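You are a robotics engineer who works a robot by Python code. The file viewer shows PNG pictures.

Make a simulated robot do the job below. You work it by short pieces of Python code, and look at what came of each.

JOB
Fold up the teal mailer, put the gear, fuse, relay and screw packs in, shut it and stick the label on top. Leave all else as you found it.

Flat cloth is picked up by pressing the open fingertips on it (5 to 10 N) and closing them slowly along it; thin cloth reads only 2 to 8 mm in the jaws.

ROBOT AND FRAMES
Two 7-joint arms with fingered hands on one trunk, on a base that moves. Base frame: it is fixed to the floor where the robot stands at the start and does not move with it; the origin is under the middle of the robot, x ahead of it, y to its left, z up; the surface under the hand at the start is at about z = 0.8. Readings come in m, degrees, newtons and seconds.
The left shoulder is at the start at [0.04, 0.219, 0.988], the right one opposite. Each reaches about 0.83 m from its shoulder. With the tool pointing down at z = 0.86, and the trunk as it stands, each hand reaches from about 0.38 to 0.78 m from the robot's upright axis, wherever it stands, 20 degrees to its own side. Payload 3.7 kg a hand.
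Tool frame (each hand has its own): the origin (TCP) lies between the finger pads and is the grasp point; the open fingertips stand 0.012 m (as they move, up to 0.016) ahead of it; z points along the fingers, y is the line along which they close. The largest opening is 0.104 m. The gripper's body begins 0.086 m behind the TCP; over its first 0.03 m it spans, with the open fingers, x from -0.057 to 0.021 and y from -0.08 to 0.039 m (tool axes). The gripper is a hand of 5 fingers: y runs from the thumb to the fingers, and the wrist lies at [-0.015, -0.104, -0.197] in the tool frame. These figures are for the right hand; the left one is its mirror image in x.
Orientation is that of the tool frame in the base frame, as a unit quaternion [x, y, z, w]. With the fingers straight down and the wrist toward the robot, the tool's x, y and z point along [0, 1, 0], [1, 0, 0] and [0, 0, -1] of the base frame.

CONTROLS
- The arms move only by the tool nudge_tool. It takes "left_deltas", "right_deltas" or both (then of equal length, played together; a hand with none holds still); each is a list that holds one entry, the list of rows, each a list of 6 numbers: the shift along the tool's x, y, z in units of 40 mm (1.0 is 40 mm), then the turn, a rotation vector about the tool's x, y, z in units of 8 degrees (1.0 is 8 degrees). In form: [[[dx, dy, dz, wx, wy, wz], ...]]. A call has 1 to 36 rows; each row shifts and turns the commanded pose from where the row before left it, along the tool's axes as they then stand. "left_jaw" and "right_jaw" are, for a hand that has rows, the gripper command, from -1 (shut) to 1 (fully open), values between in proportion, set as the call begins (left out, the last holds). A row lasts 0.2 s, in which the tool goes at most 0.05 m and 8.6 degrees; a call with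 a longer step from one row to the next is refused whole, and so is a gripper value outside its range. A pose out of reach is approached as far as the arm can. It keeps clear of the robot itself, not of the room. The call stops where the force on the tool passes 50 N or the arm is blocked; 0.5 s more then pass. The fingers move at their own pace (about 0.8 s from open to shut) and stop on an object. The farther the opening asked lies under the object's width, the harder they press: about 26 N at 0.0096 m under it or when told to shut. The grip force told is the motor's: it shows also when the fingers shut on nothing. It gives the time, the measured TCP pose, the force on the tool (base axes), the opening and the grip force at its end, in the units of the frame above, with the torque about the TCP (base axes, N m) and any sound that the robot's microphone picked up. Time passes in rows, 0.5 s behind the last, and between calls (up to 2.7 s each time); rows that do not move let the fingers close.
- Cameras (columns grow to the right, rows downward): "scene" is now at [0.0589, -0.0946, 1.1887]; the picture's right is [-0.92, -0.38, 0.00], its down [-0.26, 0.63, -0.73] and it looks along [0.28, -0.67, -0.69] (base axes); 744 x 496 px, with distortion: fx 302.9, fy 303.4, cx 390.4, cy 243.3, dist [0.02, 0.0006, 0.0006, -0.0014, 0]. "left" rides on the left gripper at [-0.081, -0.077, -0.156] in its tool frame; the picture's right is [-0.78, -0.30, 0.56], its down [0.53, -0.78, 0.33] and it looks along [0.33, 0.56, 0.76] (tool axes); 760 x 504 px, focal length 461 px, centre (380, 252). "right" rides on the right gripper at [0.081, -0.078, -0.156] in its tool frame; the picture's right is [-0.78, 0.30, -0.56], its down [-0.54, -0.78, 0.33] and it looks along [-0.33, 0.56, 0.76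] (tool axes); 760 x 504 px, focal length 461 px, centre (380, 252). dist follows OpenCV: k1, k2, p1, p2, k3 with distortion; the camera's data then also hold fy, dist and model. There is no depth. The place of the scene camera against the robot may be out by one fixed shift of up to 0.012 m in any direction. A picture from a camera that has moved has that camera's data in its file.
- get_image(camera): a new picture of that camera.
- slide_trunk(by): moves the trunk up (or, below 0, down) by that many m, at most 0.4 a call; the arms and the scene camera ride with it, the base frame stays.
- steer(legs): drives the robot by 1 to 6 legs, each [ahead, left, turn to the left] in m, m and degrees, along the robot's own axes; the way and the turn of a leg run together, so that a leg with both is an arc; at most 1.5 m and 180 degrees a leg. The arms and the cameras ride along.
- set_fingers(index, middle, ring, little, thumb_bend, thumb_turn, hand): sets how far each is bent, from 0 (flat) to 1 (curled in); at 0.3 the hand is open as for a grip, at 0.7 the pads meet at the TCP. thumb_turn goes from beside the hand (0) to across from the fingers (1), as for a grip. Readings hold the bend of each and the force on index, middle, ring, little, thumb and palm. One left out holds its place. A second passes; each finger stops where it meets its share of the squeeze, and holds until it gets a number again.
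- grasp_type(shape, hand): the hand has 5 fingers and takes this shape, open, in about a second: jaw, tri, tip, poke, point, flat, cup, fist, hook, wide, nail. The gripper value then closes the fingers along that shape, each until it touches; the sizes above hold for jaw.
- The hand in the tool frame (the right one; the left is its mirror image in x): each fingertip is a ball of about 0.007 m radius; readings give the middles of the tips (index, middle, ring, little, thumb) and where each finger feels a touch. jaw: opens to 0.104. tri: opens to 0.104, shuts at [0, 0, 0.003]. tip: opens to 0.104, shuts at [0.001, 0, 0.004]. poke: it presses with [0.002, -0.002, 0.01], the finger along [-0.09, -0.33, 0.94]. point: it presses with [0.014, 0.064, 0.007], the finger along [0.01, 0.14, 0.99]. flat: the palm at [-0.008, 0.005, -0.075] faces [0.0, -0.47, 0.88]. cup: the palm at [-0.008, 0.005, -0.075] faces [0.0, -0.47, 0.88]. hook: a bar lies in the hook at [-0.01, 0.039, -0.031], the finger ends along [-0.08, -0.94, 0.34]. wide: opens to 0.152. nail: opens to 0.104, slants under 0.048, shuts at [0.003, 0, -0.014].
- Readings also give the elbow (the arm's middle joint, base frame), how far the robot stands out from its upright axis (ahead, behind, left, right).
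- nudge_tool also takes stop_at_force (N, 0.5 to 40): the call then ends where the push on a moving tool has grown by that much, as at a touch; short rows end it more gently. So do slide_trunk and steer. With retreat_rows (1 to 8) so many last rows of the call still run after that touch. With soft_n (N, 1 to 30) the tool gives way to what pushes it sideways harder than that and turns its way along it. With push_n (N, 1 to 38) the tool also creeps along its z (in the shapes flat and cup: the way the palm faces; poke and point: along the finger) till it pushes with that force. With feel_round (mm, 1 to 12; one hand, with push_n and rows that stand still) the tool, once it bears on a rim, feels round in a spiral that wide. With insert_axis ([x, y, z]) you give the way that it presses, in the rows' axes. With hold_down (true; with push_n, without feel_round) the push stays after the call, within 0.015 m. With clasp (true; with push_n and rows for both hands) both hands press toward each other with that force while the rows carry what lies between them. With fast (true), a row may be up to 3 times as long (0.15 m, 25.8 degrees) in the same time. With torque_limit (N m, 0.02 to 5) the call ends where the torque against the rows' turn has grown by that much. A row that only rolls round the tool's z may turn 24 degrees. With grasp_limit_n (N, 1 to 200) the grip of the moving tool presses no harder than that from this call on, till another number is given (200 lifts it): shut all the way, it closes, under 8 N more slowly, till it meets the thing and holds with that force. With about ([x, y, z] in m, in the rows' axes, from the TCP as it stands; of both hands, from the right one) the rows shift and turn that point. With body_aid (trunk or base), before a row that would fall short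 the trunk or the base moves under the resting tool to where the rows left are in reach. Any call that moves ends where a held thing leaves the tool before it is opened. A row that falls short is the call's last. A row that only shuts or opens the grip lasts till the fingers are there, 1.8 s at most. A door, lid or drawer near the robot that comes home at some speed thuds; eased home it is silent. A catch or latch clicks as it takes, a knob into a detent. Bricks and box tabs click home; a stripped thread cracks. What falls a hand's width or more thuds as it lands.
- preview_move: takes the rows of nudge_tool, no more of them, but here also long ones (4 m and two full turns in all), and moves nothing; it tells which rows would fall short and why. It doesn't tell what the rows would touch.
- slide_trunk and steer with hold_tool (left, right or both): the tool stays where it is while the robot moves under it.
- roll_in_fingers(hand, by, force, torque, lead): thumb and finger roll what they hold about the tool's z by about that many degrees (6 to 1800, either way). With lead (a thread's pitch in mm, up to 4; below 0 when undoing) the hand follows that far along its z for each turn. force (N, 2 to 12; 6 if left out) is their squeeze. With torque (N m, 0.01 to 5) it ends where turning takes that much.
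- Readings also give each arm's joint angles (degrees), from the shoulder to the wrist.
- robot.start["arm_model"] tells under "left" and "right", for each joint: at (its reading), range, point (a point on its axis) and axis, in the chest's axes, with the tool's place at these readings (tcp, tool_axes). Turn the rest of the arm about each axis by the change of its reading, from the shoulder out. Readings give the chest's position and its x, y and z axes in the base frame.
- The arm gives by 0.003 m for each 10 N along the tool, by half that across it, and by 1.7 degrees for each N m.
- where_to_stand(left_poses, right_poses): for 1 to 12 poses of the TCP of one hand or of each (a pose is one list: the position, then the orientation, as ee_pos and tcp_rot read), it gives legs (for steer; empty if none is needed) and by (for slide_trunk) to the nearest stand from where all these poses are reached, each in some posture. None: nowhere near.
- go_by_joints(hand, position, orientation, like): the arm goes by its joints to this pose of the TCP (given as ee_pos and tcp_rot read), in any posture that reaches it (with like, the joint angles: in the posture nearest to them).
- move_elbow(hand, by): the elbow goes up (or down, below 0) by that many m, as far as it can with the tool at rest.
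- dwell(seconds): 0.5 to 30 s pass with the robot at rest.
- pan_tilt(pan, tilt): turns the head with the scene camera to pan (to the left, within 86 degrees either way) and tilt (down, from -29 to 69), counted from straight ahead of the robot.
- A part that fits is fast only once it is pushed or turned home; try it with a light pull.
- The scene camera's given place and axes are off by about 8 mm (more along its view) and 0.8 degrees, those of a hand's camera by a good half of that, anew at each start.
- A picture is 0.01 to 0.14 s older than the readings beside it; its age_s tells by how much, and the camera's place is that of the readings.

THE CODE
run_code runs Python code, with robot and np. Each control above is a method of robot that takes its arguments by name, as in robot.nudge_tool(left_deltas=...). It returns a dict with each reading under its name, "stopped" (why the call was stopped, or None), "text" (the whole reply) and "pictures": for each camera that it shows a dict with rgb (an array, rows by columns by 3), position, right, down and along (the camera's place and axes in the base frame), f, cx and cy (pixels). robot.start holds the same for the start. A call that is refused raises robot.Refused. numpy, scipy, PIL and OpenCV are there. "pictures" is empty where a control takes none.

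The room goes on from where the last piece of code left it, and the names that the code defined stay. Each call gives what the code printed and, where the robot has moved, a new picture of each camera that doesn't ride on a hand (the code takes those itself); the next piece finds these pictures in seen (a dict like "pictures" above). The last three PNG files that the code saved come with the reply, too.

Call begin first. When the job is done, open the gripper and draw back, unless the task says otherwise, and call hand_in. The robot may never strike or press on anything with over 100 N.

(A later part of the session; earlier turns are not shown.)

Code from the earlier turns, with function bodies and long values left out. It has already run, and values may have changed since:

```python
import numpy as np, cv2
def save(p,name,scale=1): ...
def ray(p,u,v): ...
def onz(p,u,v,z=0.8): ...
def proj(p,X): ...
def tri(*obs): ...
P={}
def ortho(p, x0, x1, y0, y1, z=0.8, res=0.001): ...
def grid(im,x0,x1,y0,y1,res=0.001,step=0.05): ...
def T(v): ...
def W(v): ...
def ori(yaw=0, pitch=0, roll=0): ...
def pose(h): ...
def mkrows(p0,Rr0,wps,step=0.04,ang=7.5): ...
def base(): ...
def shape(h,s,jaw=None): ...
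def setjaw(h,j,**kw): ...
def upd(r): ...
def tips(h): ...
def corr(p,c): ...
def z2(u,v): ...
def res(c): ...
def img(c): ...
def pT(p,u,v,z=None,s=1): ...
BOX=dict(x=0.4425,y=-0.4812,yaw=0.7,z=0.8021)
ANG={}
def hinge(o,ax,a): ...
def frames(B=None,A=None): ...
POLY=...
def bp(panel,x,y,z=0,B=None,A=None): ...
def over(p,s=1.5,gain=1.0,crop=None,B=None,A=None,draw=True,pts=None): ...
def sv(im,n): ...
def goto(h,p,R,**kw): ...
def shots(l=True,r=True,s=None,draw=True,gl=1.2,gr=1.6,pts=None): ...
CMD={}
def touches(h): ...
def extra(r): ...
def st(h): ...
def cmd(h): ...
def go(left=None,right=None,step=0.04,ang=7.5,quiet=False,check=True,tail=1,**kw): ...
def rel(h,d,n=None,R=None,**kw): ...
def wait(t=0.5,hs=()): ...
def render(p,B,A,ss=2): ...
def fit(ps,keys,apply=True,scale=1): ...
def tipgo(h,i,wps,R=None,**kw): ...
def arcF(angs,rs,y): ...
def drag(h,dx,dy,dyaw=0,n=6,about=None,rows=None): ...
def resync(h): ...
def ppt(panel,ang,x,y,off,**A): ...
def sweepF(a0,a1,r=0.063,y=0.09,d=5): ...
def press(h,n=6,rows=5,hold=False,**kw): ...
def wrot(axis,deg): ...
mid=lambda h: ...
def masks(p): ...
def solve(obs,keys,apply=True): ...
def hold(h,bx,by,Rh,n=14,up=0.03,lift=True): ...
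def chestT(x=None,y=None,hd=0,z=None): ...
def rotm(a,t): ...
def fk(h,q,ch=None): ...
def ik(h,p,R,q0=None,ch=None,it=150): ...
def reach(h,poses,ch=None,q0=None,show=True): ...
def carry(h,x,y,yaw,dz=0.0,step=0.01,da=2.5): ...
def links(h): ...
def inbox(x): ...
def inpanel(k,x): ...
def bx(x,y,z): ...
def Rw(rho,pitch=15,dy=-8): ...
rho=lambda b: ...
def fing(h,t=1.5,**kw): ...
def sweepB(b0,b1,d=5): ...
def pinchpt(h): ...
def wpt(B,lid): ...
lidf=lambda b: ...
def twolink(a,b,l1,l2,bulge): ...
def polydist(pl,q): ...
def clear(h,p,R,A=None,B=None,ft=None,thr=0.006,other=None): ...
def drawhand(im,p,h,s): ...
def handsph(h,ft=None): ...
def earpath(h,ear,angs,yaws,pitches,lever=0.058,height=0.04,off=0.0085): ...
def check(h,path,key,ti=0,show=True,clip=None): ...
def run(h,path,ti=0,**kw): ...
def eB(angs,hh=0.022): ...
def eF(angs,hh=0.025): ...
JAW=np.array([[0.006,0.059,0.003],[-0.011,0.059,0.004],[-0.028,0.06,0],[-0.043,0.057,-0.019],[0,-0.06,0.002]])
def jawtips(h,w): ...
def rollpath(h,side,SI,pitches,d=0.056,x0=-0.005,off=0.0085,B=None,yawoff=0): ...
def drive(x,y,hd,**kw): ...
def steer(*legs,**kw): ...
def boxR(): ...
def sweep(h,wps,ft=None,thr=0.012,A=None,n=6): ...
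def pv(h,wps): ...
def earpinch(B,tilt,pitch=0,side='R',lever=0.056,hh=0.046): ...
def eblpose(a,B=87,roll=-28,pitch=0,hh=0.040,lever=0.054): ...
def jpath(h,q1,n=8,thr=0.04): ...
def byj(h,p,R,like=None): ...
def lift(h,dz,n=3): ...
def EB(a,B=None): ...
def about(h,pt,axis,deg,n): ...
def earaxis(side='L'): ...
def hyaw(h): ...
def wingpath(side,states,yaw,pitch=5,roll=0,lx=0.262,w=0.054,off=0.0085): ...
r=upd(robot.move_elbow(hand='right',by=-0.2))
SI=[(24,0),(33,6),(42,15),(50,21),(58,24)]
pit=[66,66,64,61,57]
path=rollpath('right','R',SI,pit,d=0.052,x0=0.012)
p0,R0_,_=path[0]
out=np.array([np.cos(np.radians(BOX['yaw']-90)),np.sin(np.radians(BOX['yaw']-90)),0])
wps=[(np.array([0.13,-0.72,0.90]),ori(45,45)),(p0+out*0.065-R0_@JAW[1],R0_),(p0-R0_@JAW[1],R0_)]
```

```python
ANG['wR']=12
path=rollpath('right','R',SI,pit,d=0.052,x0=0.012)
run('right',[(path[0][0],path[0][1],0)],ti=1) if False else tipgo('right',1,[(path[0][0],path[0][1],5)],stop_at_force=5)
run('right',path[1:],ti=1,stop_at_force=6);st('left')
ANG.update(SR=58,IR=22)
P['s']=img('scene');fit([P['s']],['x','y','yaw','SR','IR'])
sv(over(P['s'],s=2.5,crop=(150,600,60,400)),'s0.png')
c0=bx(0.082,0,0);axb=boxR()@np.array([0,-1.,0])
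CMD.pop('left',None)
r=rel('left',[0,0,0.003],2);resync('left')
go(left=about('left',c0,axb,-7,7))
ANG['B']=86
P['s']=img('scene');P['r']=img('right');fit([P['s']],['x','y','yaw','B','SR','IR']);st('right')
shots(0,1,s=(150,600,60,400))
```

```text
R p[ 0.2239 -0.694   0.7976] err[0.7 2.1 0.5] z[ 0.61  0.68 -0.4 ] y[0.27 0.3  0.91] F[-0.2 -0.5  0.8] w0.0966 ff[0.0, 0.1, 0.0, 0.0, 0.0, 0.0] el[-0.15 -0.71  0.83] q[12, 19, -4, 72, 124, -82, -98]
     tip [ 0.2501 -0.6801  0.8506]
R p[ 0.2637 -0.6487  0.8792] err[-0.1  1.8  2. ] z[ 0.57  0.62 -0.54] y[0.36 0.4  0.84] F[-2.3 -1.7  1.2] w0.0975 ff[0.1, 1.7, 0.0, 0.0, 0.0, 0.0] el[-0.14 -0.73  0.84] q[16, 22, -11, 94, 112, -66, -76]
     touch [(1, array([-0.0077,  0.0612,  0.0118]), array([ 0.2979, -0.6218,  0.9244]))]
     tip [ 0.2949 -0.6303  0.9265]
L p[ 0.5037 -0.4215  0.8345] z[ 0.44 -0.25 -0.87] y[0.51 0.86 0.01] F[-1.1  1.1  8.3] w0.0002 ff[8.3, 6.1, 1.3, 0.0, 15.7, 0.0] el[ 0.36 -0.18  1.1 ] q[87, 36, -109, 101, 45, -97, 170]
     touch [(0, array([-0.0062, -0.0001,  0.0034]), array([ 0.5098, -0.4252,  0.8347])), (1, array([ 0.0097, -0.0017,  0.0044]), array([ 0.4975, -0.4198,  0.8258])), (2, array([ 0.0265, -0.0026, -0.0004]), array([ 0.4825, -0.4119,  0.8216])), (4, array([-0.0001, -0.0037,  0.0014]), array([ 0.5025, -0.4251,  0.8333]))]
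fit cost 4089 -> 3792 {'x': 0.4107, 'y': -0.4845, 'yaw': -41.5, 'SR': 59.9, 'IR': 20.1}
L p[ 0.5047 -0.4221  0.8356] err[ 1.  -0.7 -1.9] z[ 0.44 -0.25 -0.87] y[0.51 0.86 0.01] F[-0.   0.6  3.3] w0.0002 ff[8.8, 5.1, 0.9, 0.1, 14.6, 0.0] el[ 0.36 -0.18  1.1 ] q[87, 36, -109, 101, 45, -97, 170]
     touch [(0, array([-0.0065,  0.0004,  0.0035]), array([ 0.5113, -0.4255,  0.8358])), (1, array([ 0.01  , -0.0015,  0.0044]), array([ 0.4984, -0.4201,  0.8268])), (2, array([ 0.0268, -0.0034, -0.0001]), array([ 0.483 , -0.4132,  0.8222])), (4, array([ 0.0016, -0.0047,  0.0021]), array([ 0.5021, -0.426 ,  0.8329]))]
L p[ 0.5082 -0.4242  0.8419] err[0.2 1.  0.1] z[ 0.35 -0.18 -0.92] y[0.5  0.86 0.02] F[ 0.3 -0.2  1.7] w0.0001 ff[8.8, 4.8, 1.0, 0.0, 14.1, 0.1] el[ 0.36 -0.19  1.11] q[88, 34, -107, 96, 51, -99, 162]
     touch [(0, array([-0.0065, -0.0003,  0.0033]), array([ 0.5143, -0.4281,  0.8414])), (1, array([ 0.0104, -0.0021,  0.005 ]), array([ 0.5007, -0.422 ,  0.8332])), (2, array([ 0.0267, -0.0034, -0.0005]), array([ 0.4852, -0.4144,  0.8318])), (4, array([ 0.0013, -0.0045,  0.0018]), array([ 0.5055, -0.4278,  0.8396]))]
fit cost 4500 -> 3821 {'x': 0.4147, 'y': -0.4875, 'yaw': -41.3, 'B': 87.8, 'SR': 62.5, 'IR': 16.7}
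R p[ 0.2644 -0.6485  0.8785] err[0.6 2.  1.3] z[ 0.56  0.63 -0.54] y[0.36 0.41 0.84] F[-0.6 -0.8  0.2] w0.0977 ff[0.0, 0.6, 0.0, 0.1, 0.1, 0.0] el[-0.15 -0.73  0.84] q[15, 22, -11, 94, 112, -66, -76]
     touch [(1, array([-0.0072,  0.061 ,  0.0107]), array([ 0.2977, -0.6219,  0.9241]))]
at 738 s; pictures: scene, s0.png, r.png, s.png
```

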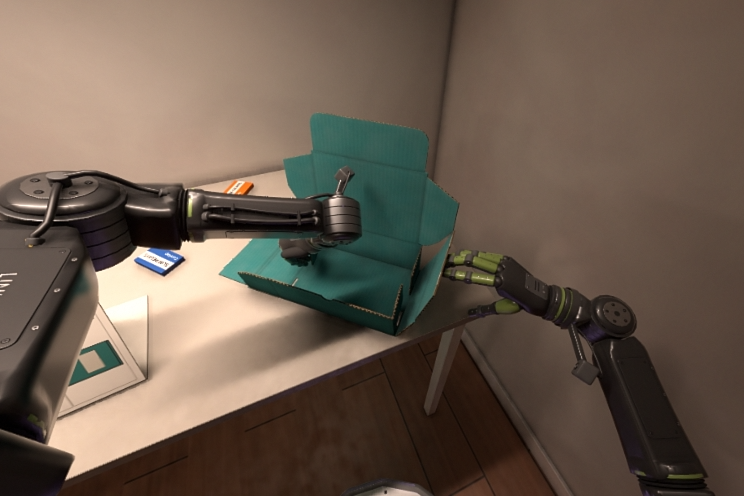

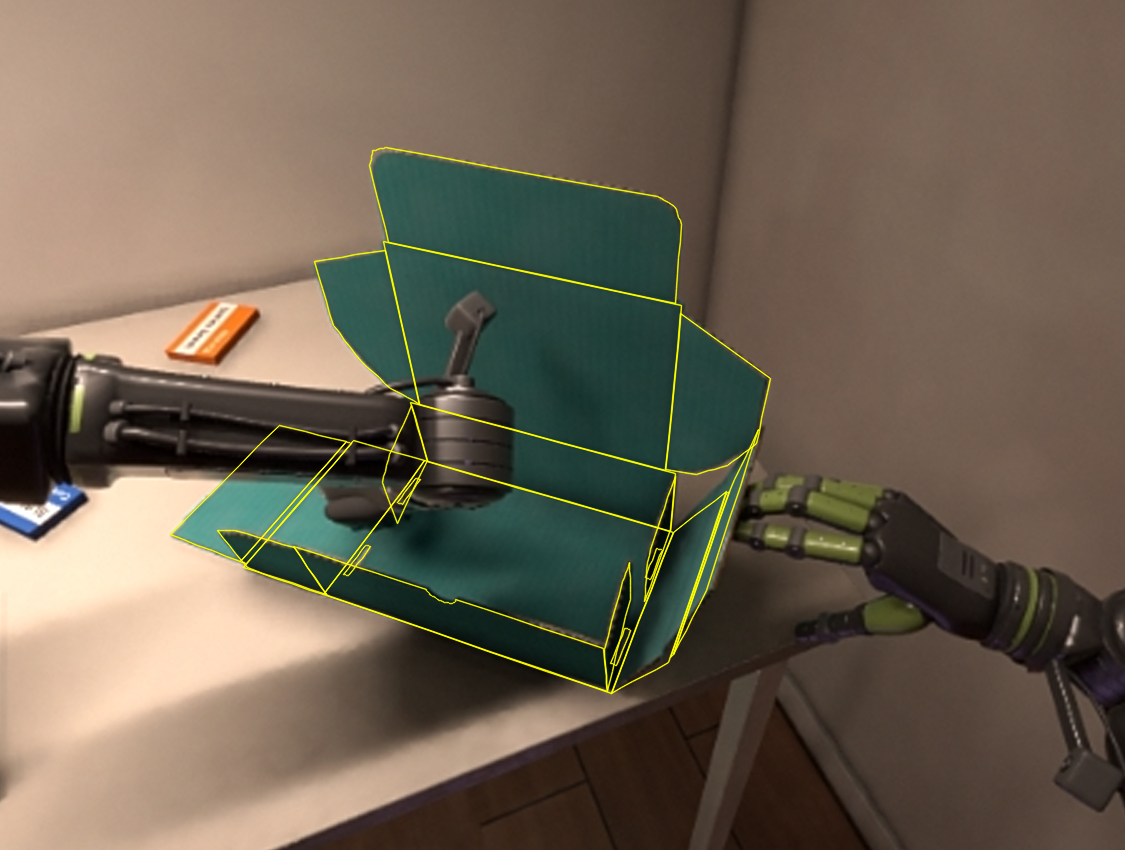

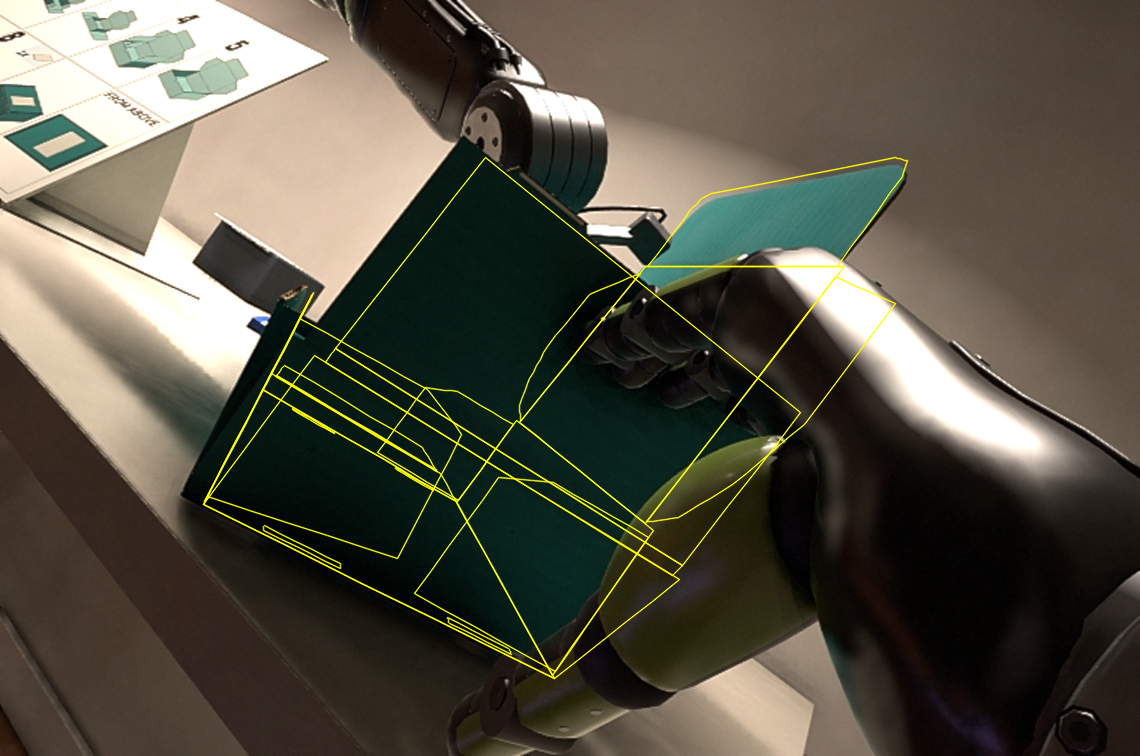

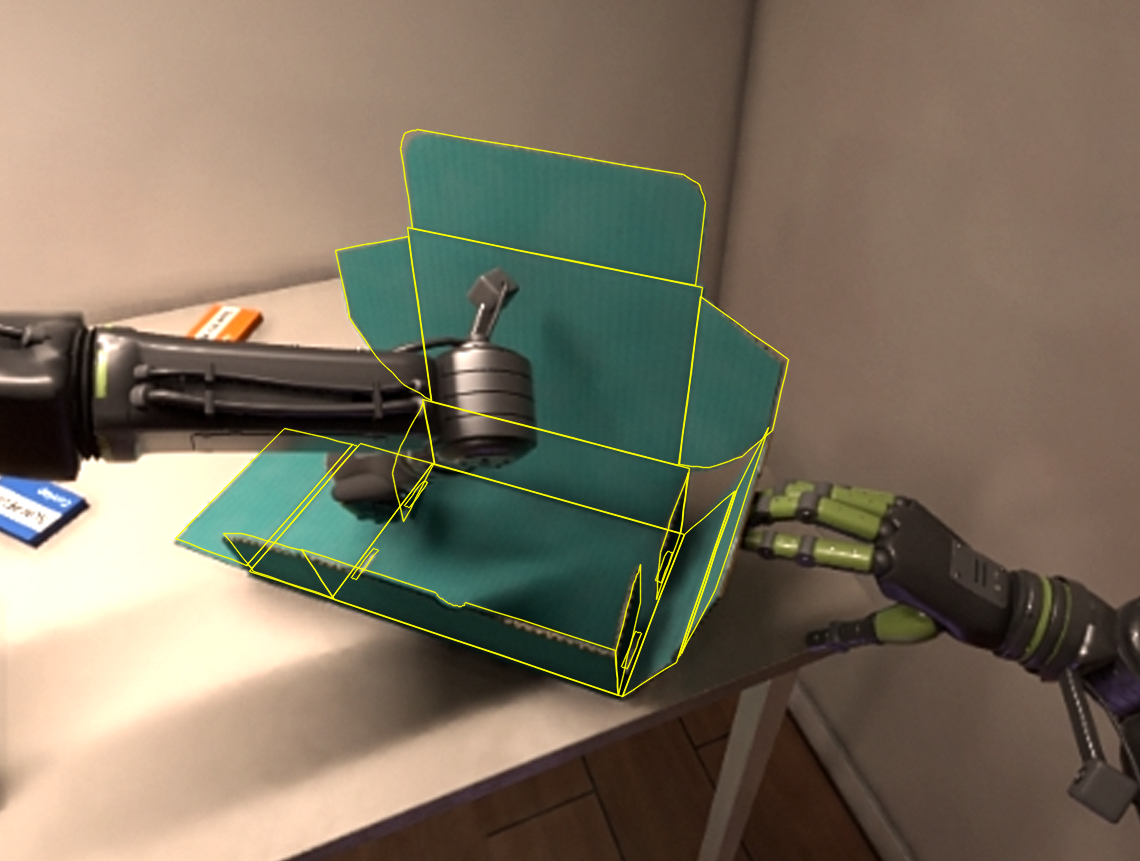

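```python
BOX.update(x=0.410,y=-0.4835,yaw=-41.4);ANG['B']=85.5
SI=[(66,22),(74,22),(82,22),(88,24),(90,34),(90,45)]
pit=[53,49,44,39,32,25]
path=rollpath('right','R',SI,pit,d=0.052,x0=0.012)
check('right',path[-2:],None,ti=1)
run('right',path,ti=1,stop_at_force=6);st('left')
ANG.update(SR=89,IR=44)
shots(1,1,s=(150,600,60,400))
```

```text
{'SR': 90, 'IR': 34} ik0.000 [ 36  25 -31 101  85 -63 -40] el [-0.07 -0.78  0.9 ] {'f2/IR': 4, 'f0/IR': 1, 'f1/IR': 1}
{'SR': 90, 'IR': 45} ik0.000 [ 41  24 -35 101  80 -66 -33] el [-0.05 -0.78  0.91] {'f2/IR': 4, 'f0/IR': 1, 'f1/IR': 1}
   >> ["stopped in row 6 (right hand): the force on the tool changed by as much as was asked; the commanded pose now lies on the row's line, as far along as the tool got"]
R p[ 0.3069 -0.6009  0.9084] z[ 0.38  0.43 -0.82] y[0.54 0.62 0.57] F[-3.9 -2.6  0.5] w0.0962 ff[0.0, 4.1, 0.0, 0.0, 0.0, 0.0] el[-0.08 -0.77  0.89] q[34, 24, -28, 102, 87, -62, -43]
     touch [(1, array([-0.008 ,  0.0627,  0.0122]), array([ 0.3512, -0.5622,  0.9344]))]
     tip [ 0.3501 -0.5696  0.94  ]
L p[ 0.5099 -0.4231  0.8429] err[1.9 2.1 1.1] z[ 0.36 -0.17 -0.92] y[0.49 0.87 0.03] F[3.  2.  2.3] w0.0 ff[12.1, 4.8, 0.1, 0.0, 13.2, 0.1] el[ 0.36 -0.19  1.11] q[88, 34, -107, 95, 51, -99, 162]
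     touch [(0, array([-0.0035,  0.0023,  0.0042]), array([ 0.5153, -0.4234,  0.8405])), (1, array([ 0.0071, -0.0009,  0.0048]), array([ 0.5055, -0.4214,  0.8356])), (4, array([ 0.0026, -0.0048,  0.0018]), array([ 0.5061, -0.4263,  0.8401]))]
at 747 s; pictures: scene, l.png, r.png, s.png
```

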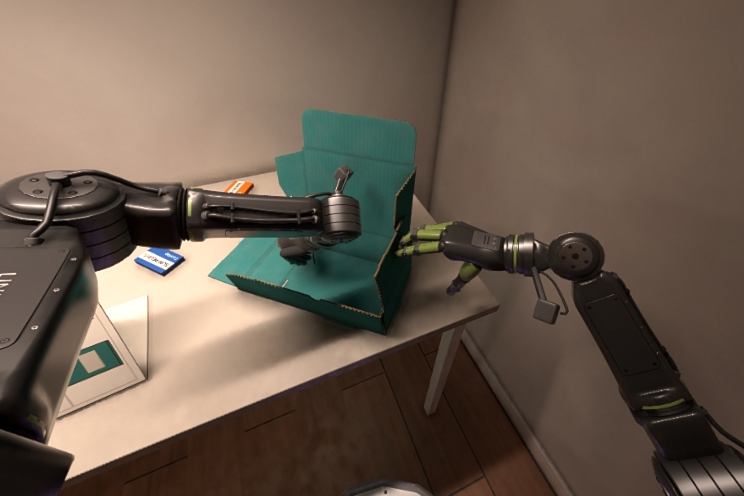

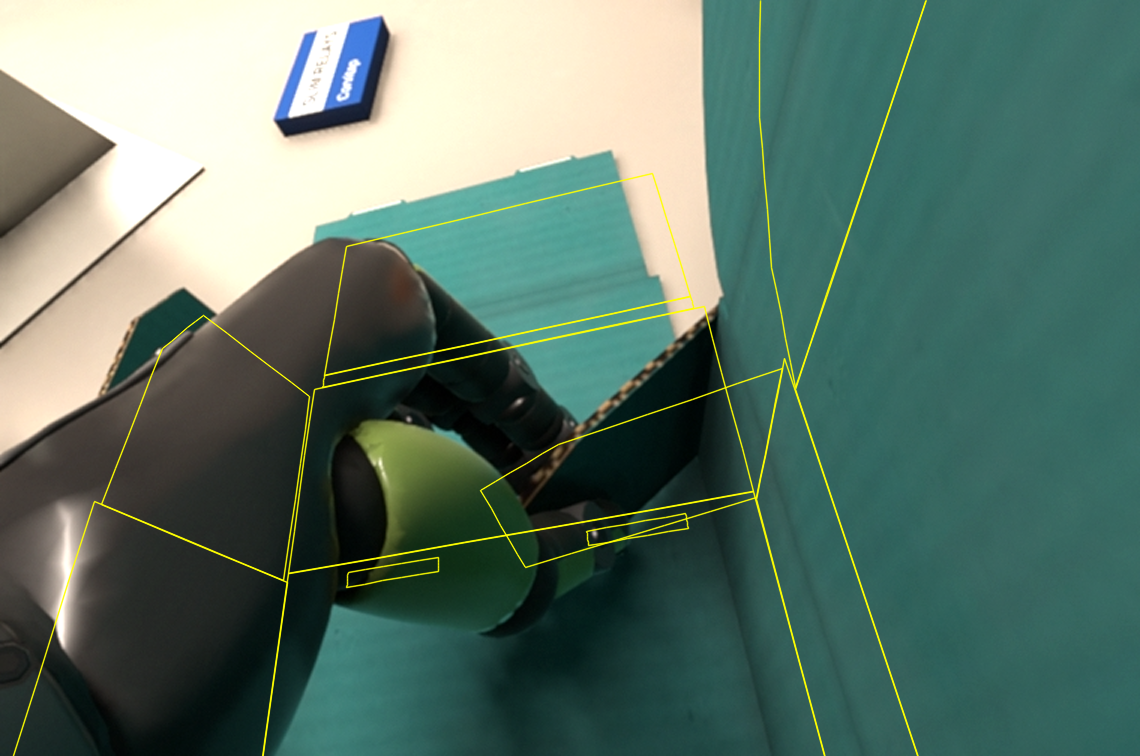

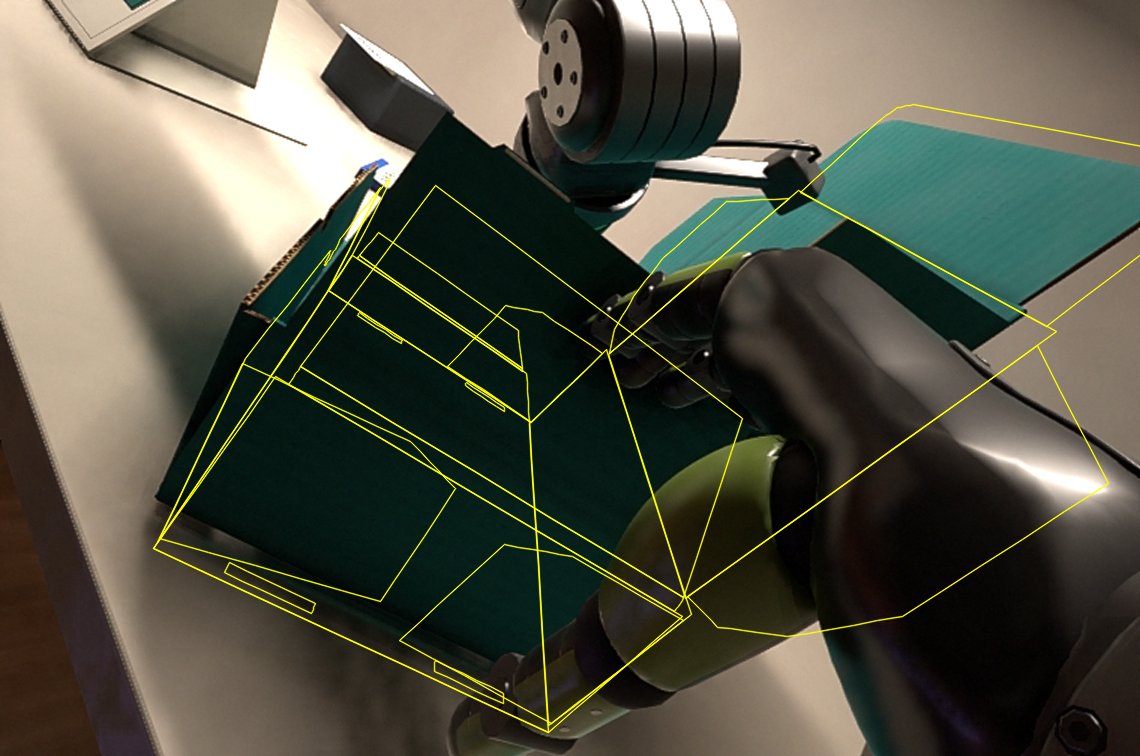

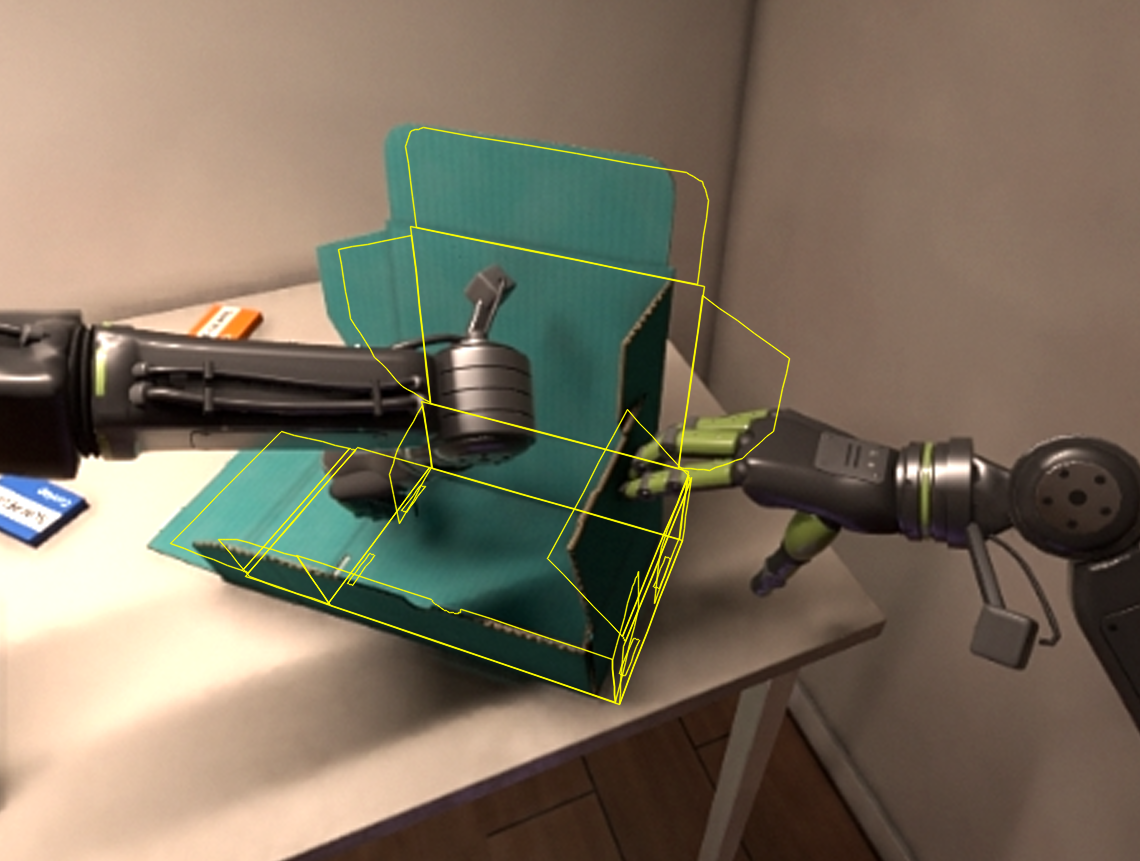

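```python
run('right',path[:3][::-1],ti=1)
setjaw('left',-1,grasp_limit_n=26);wait(1,['left','right'])
ANG.update(SR=66,IR=18,wR=62,B=84)
P['s']=img('scene');P['r']=img('right');P['l']=img('left');fit([P['s'],P['l']],['x','y','yaw','B'])
shots(1,1,s=(150,600,60,400))
```

```text
Traceback (most recent call last):
  File "code128", line 2, in <module>
    run('right',path[:3][::-1],ti=1)
    ~~~^^^^^^^^^^^^^^^^^^^^^^^^^^^^^
  File "code63", line 3, in run
    def run(h,path,ti=0,**kw): return tipgo(h,ti,[(p,R,1) for p,R,a in path],**kw)
                                      ~~~~~^^^^^^^^^^^^^^^^^^^^^^^^^^^^^^^^^^^^^^^
  File "code21", line 14, in tipgo
    r=go(**{h:out},**kw)
  File "code16", line 41, in go
    r=upd(robot.nudge_tool(**a,**kw)); extra(r)
          ~~~~~~~~~~~~~~~~^^^^^^^^^^
Refused: row 1 steps farther than a row can; nothing moved
at 750 s; pictures: scene
```

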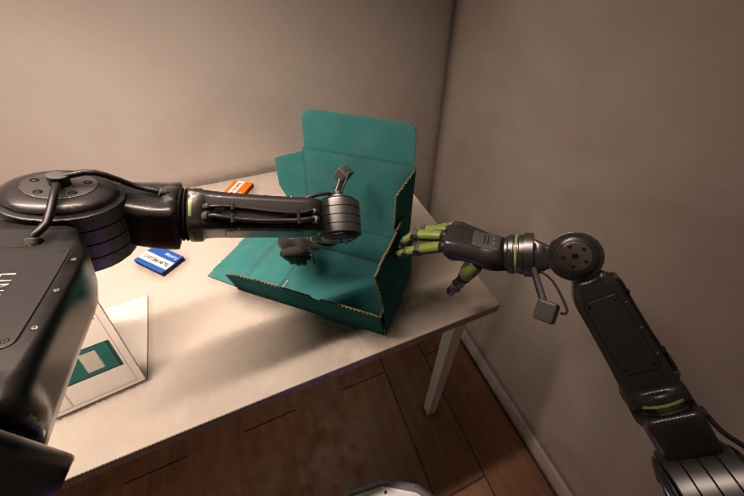

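```python
tipgo('right',1,[(p,R,2) for p,R,a in path[1:4][::-1]])
setjaw('left',-1,grasp_limit_n=26);wait(1,['left','right'])
ANG.update(SR=70,IR=15,wR=62,B=84)
P['s']=img('scene');P['r']=img('right');P['l']=img('left');fit([P['s'],P['l']],['x','y','yaw','B'])
shots(1,1,s=(150,600,60,400))
```

```text
R p[ 0.2828 -0.627   0.8936] err[0.6 1.3 0.2] z[ 0.5   0.56 -0.66] y[0.44 0.49 0.75] F[ 0.3  0.2 -0.3] w0.0959 ff[0.0, 0.3, 0.0, 0.1, 0.0, 0.0] el[-0.13 -0.75  0.86] q[21, 24, -18, 99, 102, -61, -63]
     tip [ 0.3188 -0.6033  0.9349]
L p[ 0.5095 -0.4243  0.8433] err[1.5 0.9 1.5] z[ 0.36 -0.17 -0.92] y[0.5  0.87 0.03] F[ 0.1 -1.5  1.5] w0.0 ff[7.7, 8.6, 3.9, 0.1, 20.7, 0.0] el[ 0.36 -0.19  1.11] q[88, 34, -107, 95, 51, -99, 162]
     touch [(0, array([-0.0085,  0.0013,  0.0037]), array([ 0.5182, -0.4278,  0.8433])), (1, array([0.0118, 0.0001, 0.0036]), array([ 0.5015, -0.4193,  0.8353])), (2, array([ 0.0269, -0.0008, -0.0013]), array([ 0.4874, -0.4122,  0.8338])), (4, array([ 0.0029, -0.0019,  0.0016]), array([ 0.5068, -0.4249,  0.8406]))]
R p[ 0.2829 -0.6271  0.8933] err[ 0.7  1.3 -0.1] z[ 0.5   0.56 -0.66] y[0.44 0.49 0.75] F[ 0.5 -0.8  0.3] w0.0959 ff[0.0, 0.2, 0.0, 0.1, 0.0, 0.0] el[-0.13 -0.75  0.86] q[21, 24, -18, 99, 102, -61, -63]
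fit cost 102342 -> 40334 {'x': 0.4714, 'y': -0.4913, 'yaw': -22.5, 'B': 36.4}
at 762 s; pictures: scene, l.png, r.png, s.png
```

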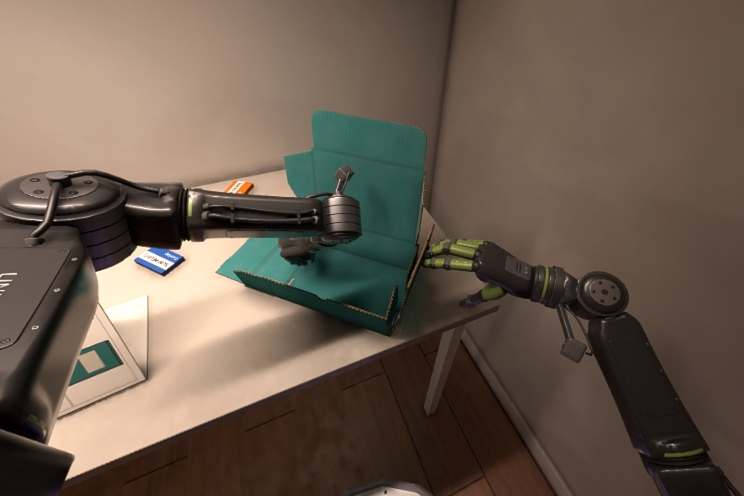

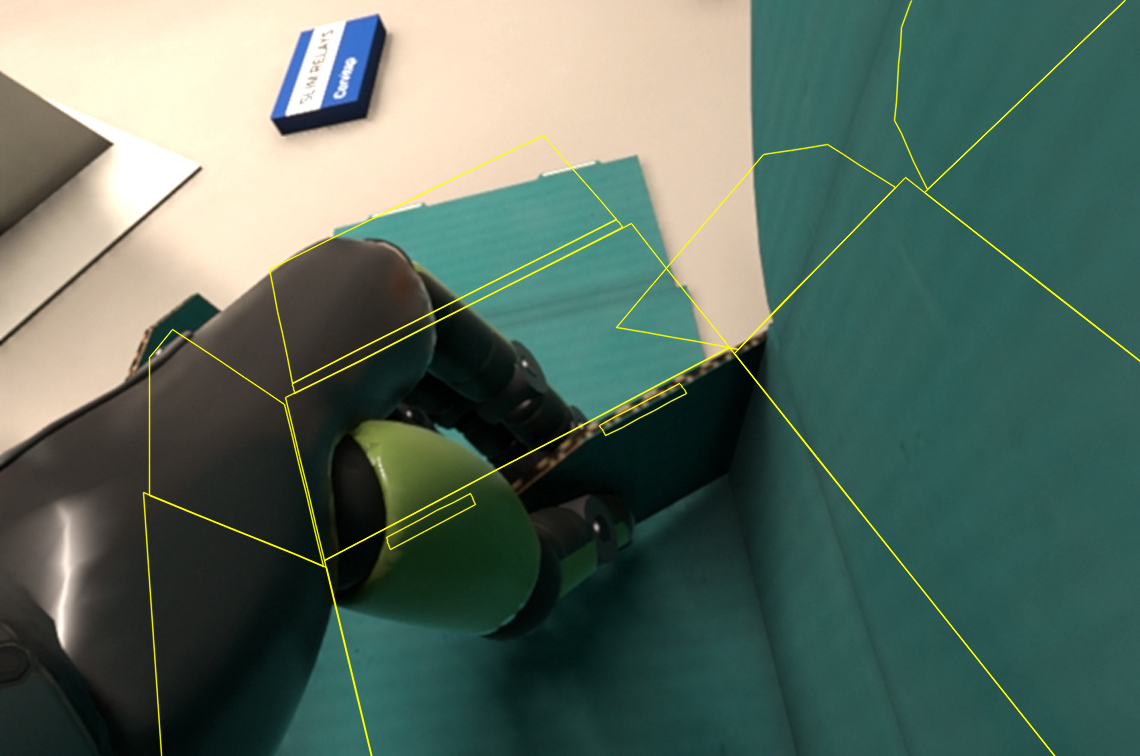

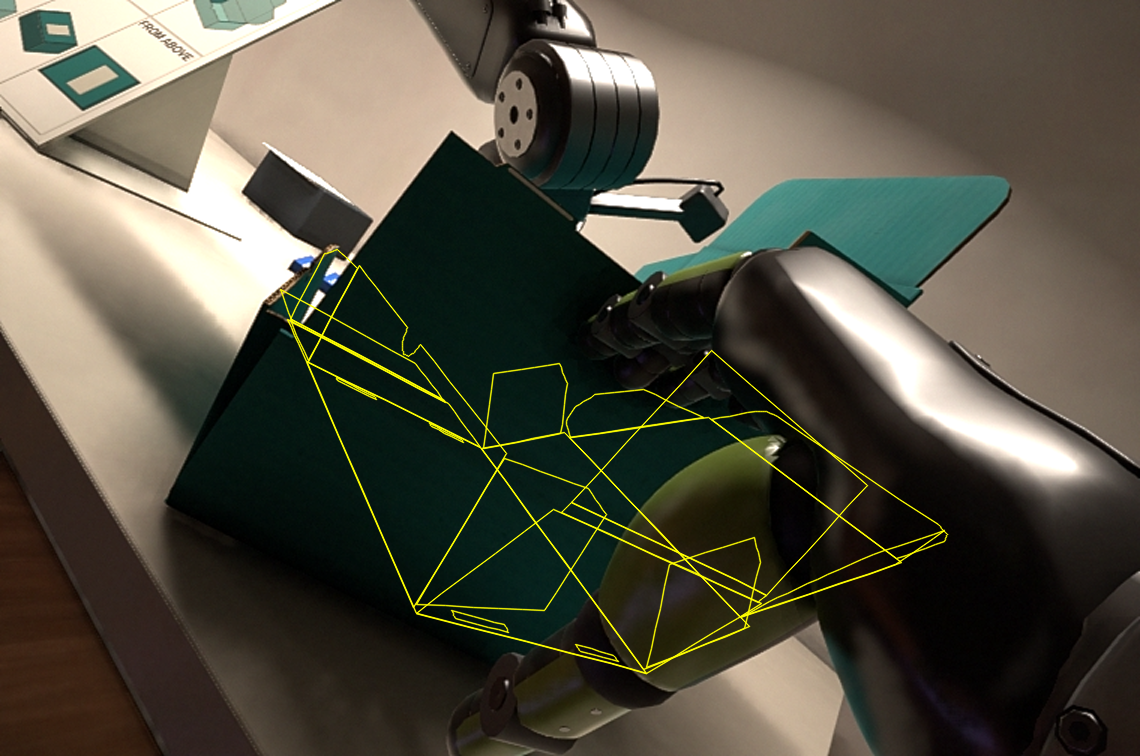

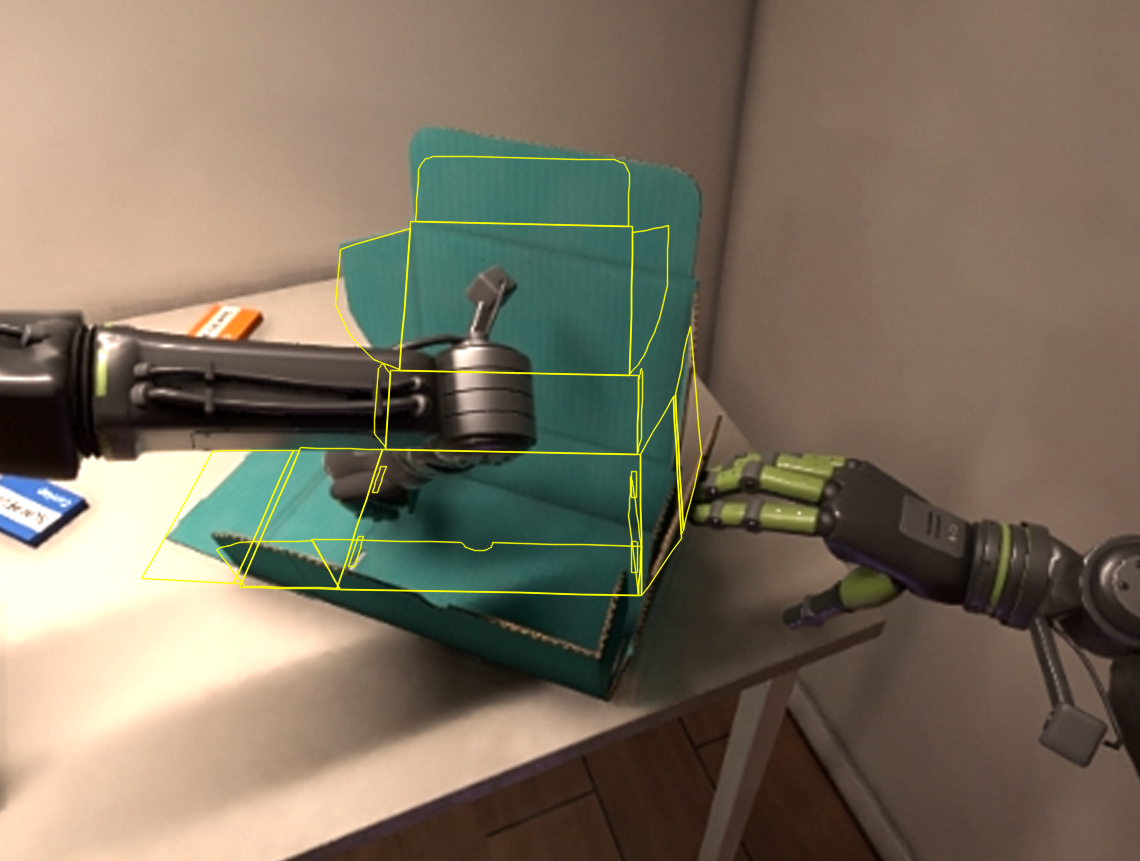

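```python
BOX.update(x=0.412,y=-0.478,yaw=-42);ANG.update(B=82,lid=-4,SR=72,IR=10,wR=62)
def ob(cam,*L,s=1.5,o=(0,0)): return [(P[cam],u,v,s,o,pn,x,y) for u,v,pn,x,y in L]
solve(ob('l',(638,155,'IL',0.075,0.286),(335,229,'IL',-0.075,0.286),(686,286,'SL',0.082,0.204),(728,473,'base',0.082,0.122),(772,322,'B',0.161,0.122))+
      ob('r',(167,503,'base',-0.082,-0.125),(266,301,'F',-0.159,-0.122),(452,131,'IR',-0.075,-0.286),(289,335,'SR',-0.082,-0.204),(808,232,'wR',0.288,-0.1825),(920,293,'lid',0.32,-0.1135)),['x','y','yaw','B','lid','F','SR','IR','wR'])
ANG['eBL']=108
shots(1,1,s=(150,600,60,400))
```

```text
{'x': 0.4119, 'y': -0.473, 'yaw': -41.8, 'B': 81.4, 'lid': -1.9, 'F': 82.0, 'SR': 77.5, 'IR': 12.3, 'wR': 75.6} res [-1.   2.4  1.4  1.7 -1.   0.6  1.9 -0.6 -0.2 -0.1  1.3 -3.  -1.   2.1
  1.5  2.  -2.2 -2.  -0.2  0.6 -1.1  0.7]
at 767 s; pictures: l.png, r.png, s.png
```

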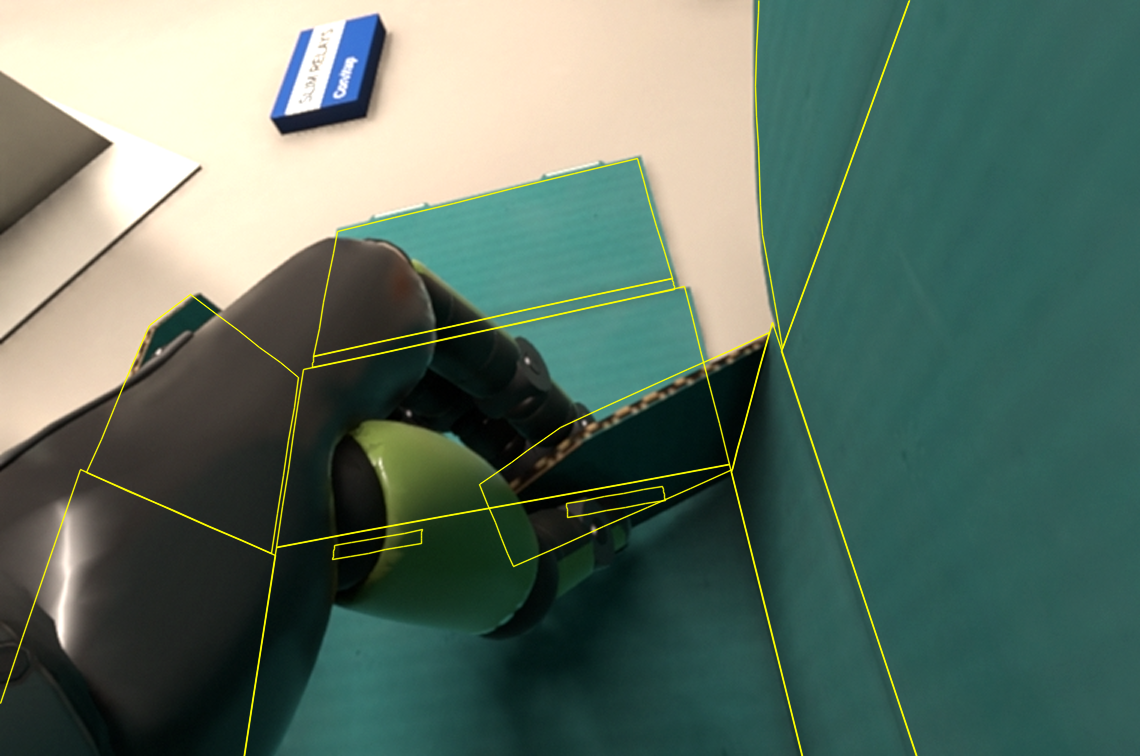

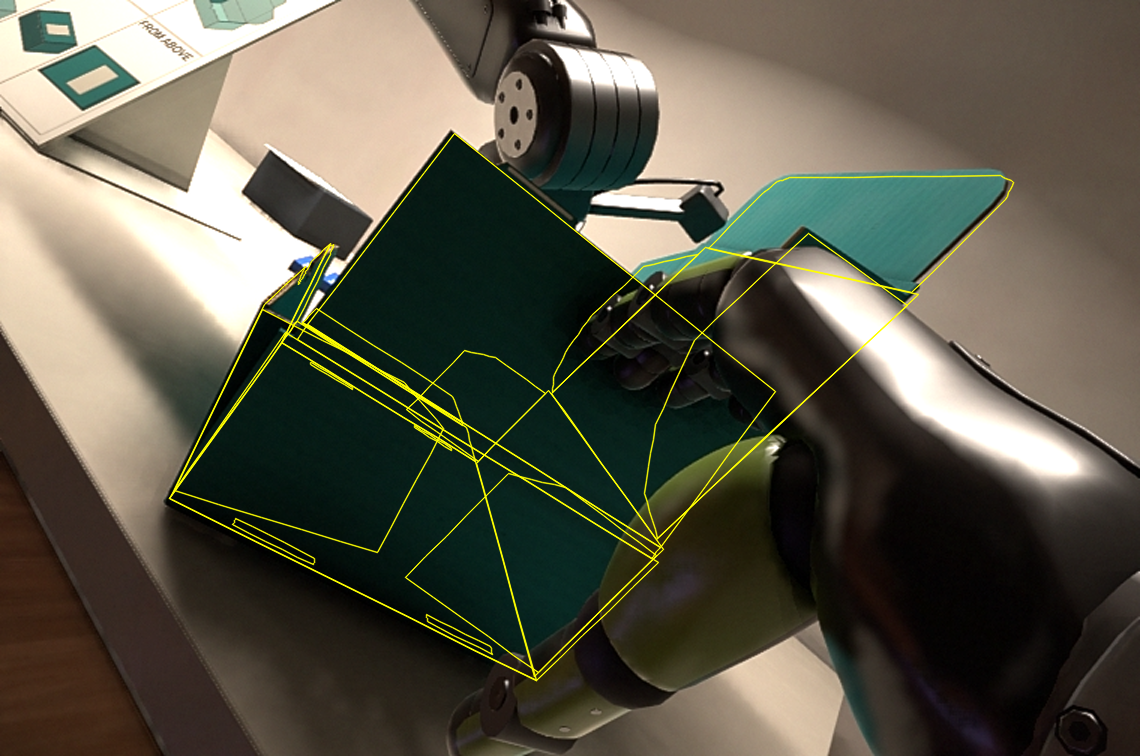

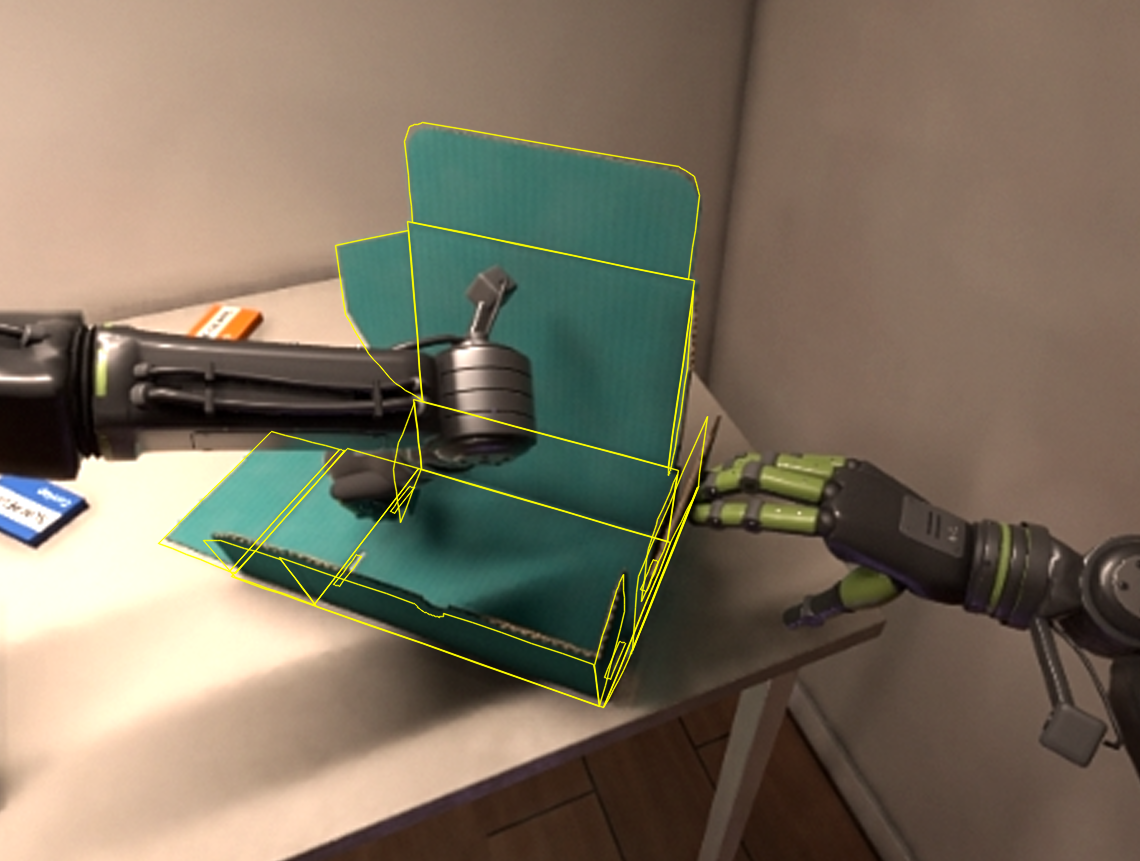

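```python
c0=bx(0.082,0,0);axb=boxR()@np.array([0,-1.,0])
wps=about('left',c0,axb,-17,14);print(pv('left',wps))
go(left=wps,stop_at_force=12);st('right')
ANG.update(B=65,lid=-7)
print([np.round(inbox(bp('wR',x,y)),3) for x,y in POLY['wR']])
shots(1,1,s=(150,600,60,400))
```

```text
every row is in reach
L p[ 0.5192 -0.4295  0.853 ] err[1.2 4.6 0.6] z[ 0.14  0.01 -0.99] y[0.52 0.85 0.09] F[ 0.6 -1.   1.2] w0.0 ff[12.8, 6.8, 3.3, 0.0, 22.9, 0.1] el[ 0.36 -0.24  1.11] q[90, 26, -105, 78, 62, -104, 142]
     touch [(0, array([-0.0063, -0.0002,  0.003 ]), array([ 0.5249, -0.4329,  0.8507])), (1, array([ 0.0099, -0.0022,  0.0038]), array([ 0.5103, -0.4262,  0.8479])), (2, array([ 0.0261, -0.006 , -0.0015]), array([ 0.4939, -0.421 ,  0.851 ])), (4, array([ 0.0015, -0.0037,  0.002 ]), array([ 0.5163, -0.4319,  0.8505]))]
R p[ 0.2829 -0.6271  0.8934] err[ 0.7  1.2 -0. ] z[ 0.5   0.56 -0.66] y[0.44 0.49 0.75] F[0.  0.2 0.1] w0.0963 ff[0.1, 0.2, 0.0, 0.1, 0.0, 0.0] el[-0.13 -0.75  0.86] q[21, 24, -18, 99, 102, -61, -63]
[array([ 0.116, -0.113,  0.072]), array([ 0.099, -0.12 ,  0.095]), array([ 0.092, -0.126,  0.126]), array([ 0.094, -0.131,  0.164]), array([ 0.126, -0.131,  0.215]), array([ 0.196, -0.113,  0.201])]
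at 776 s; pictures: scene, l.png, r.png, s.png
```

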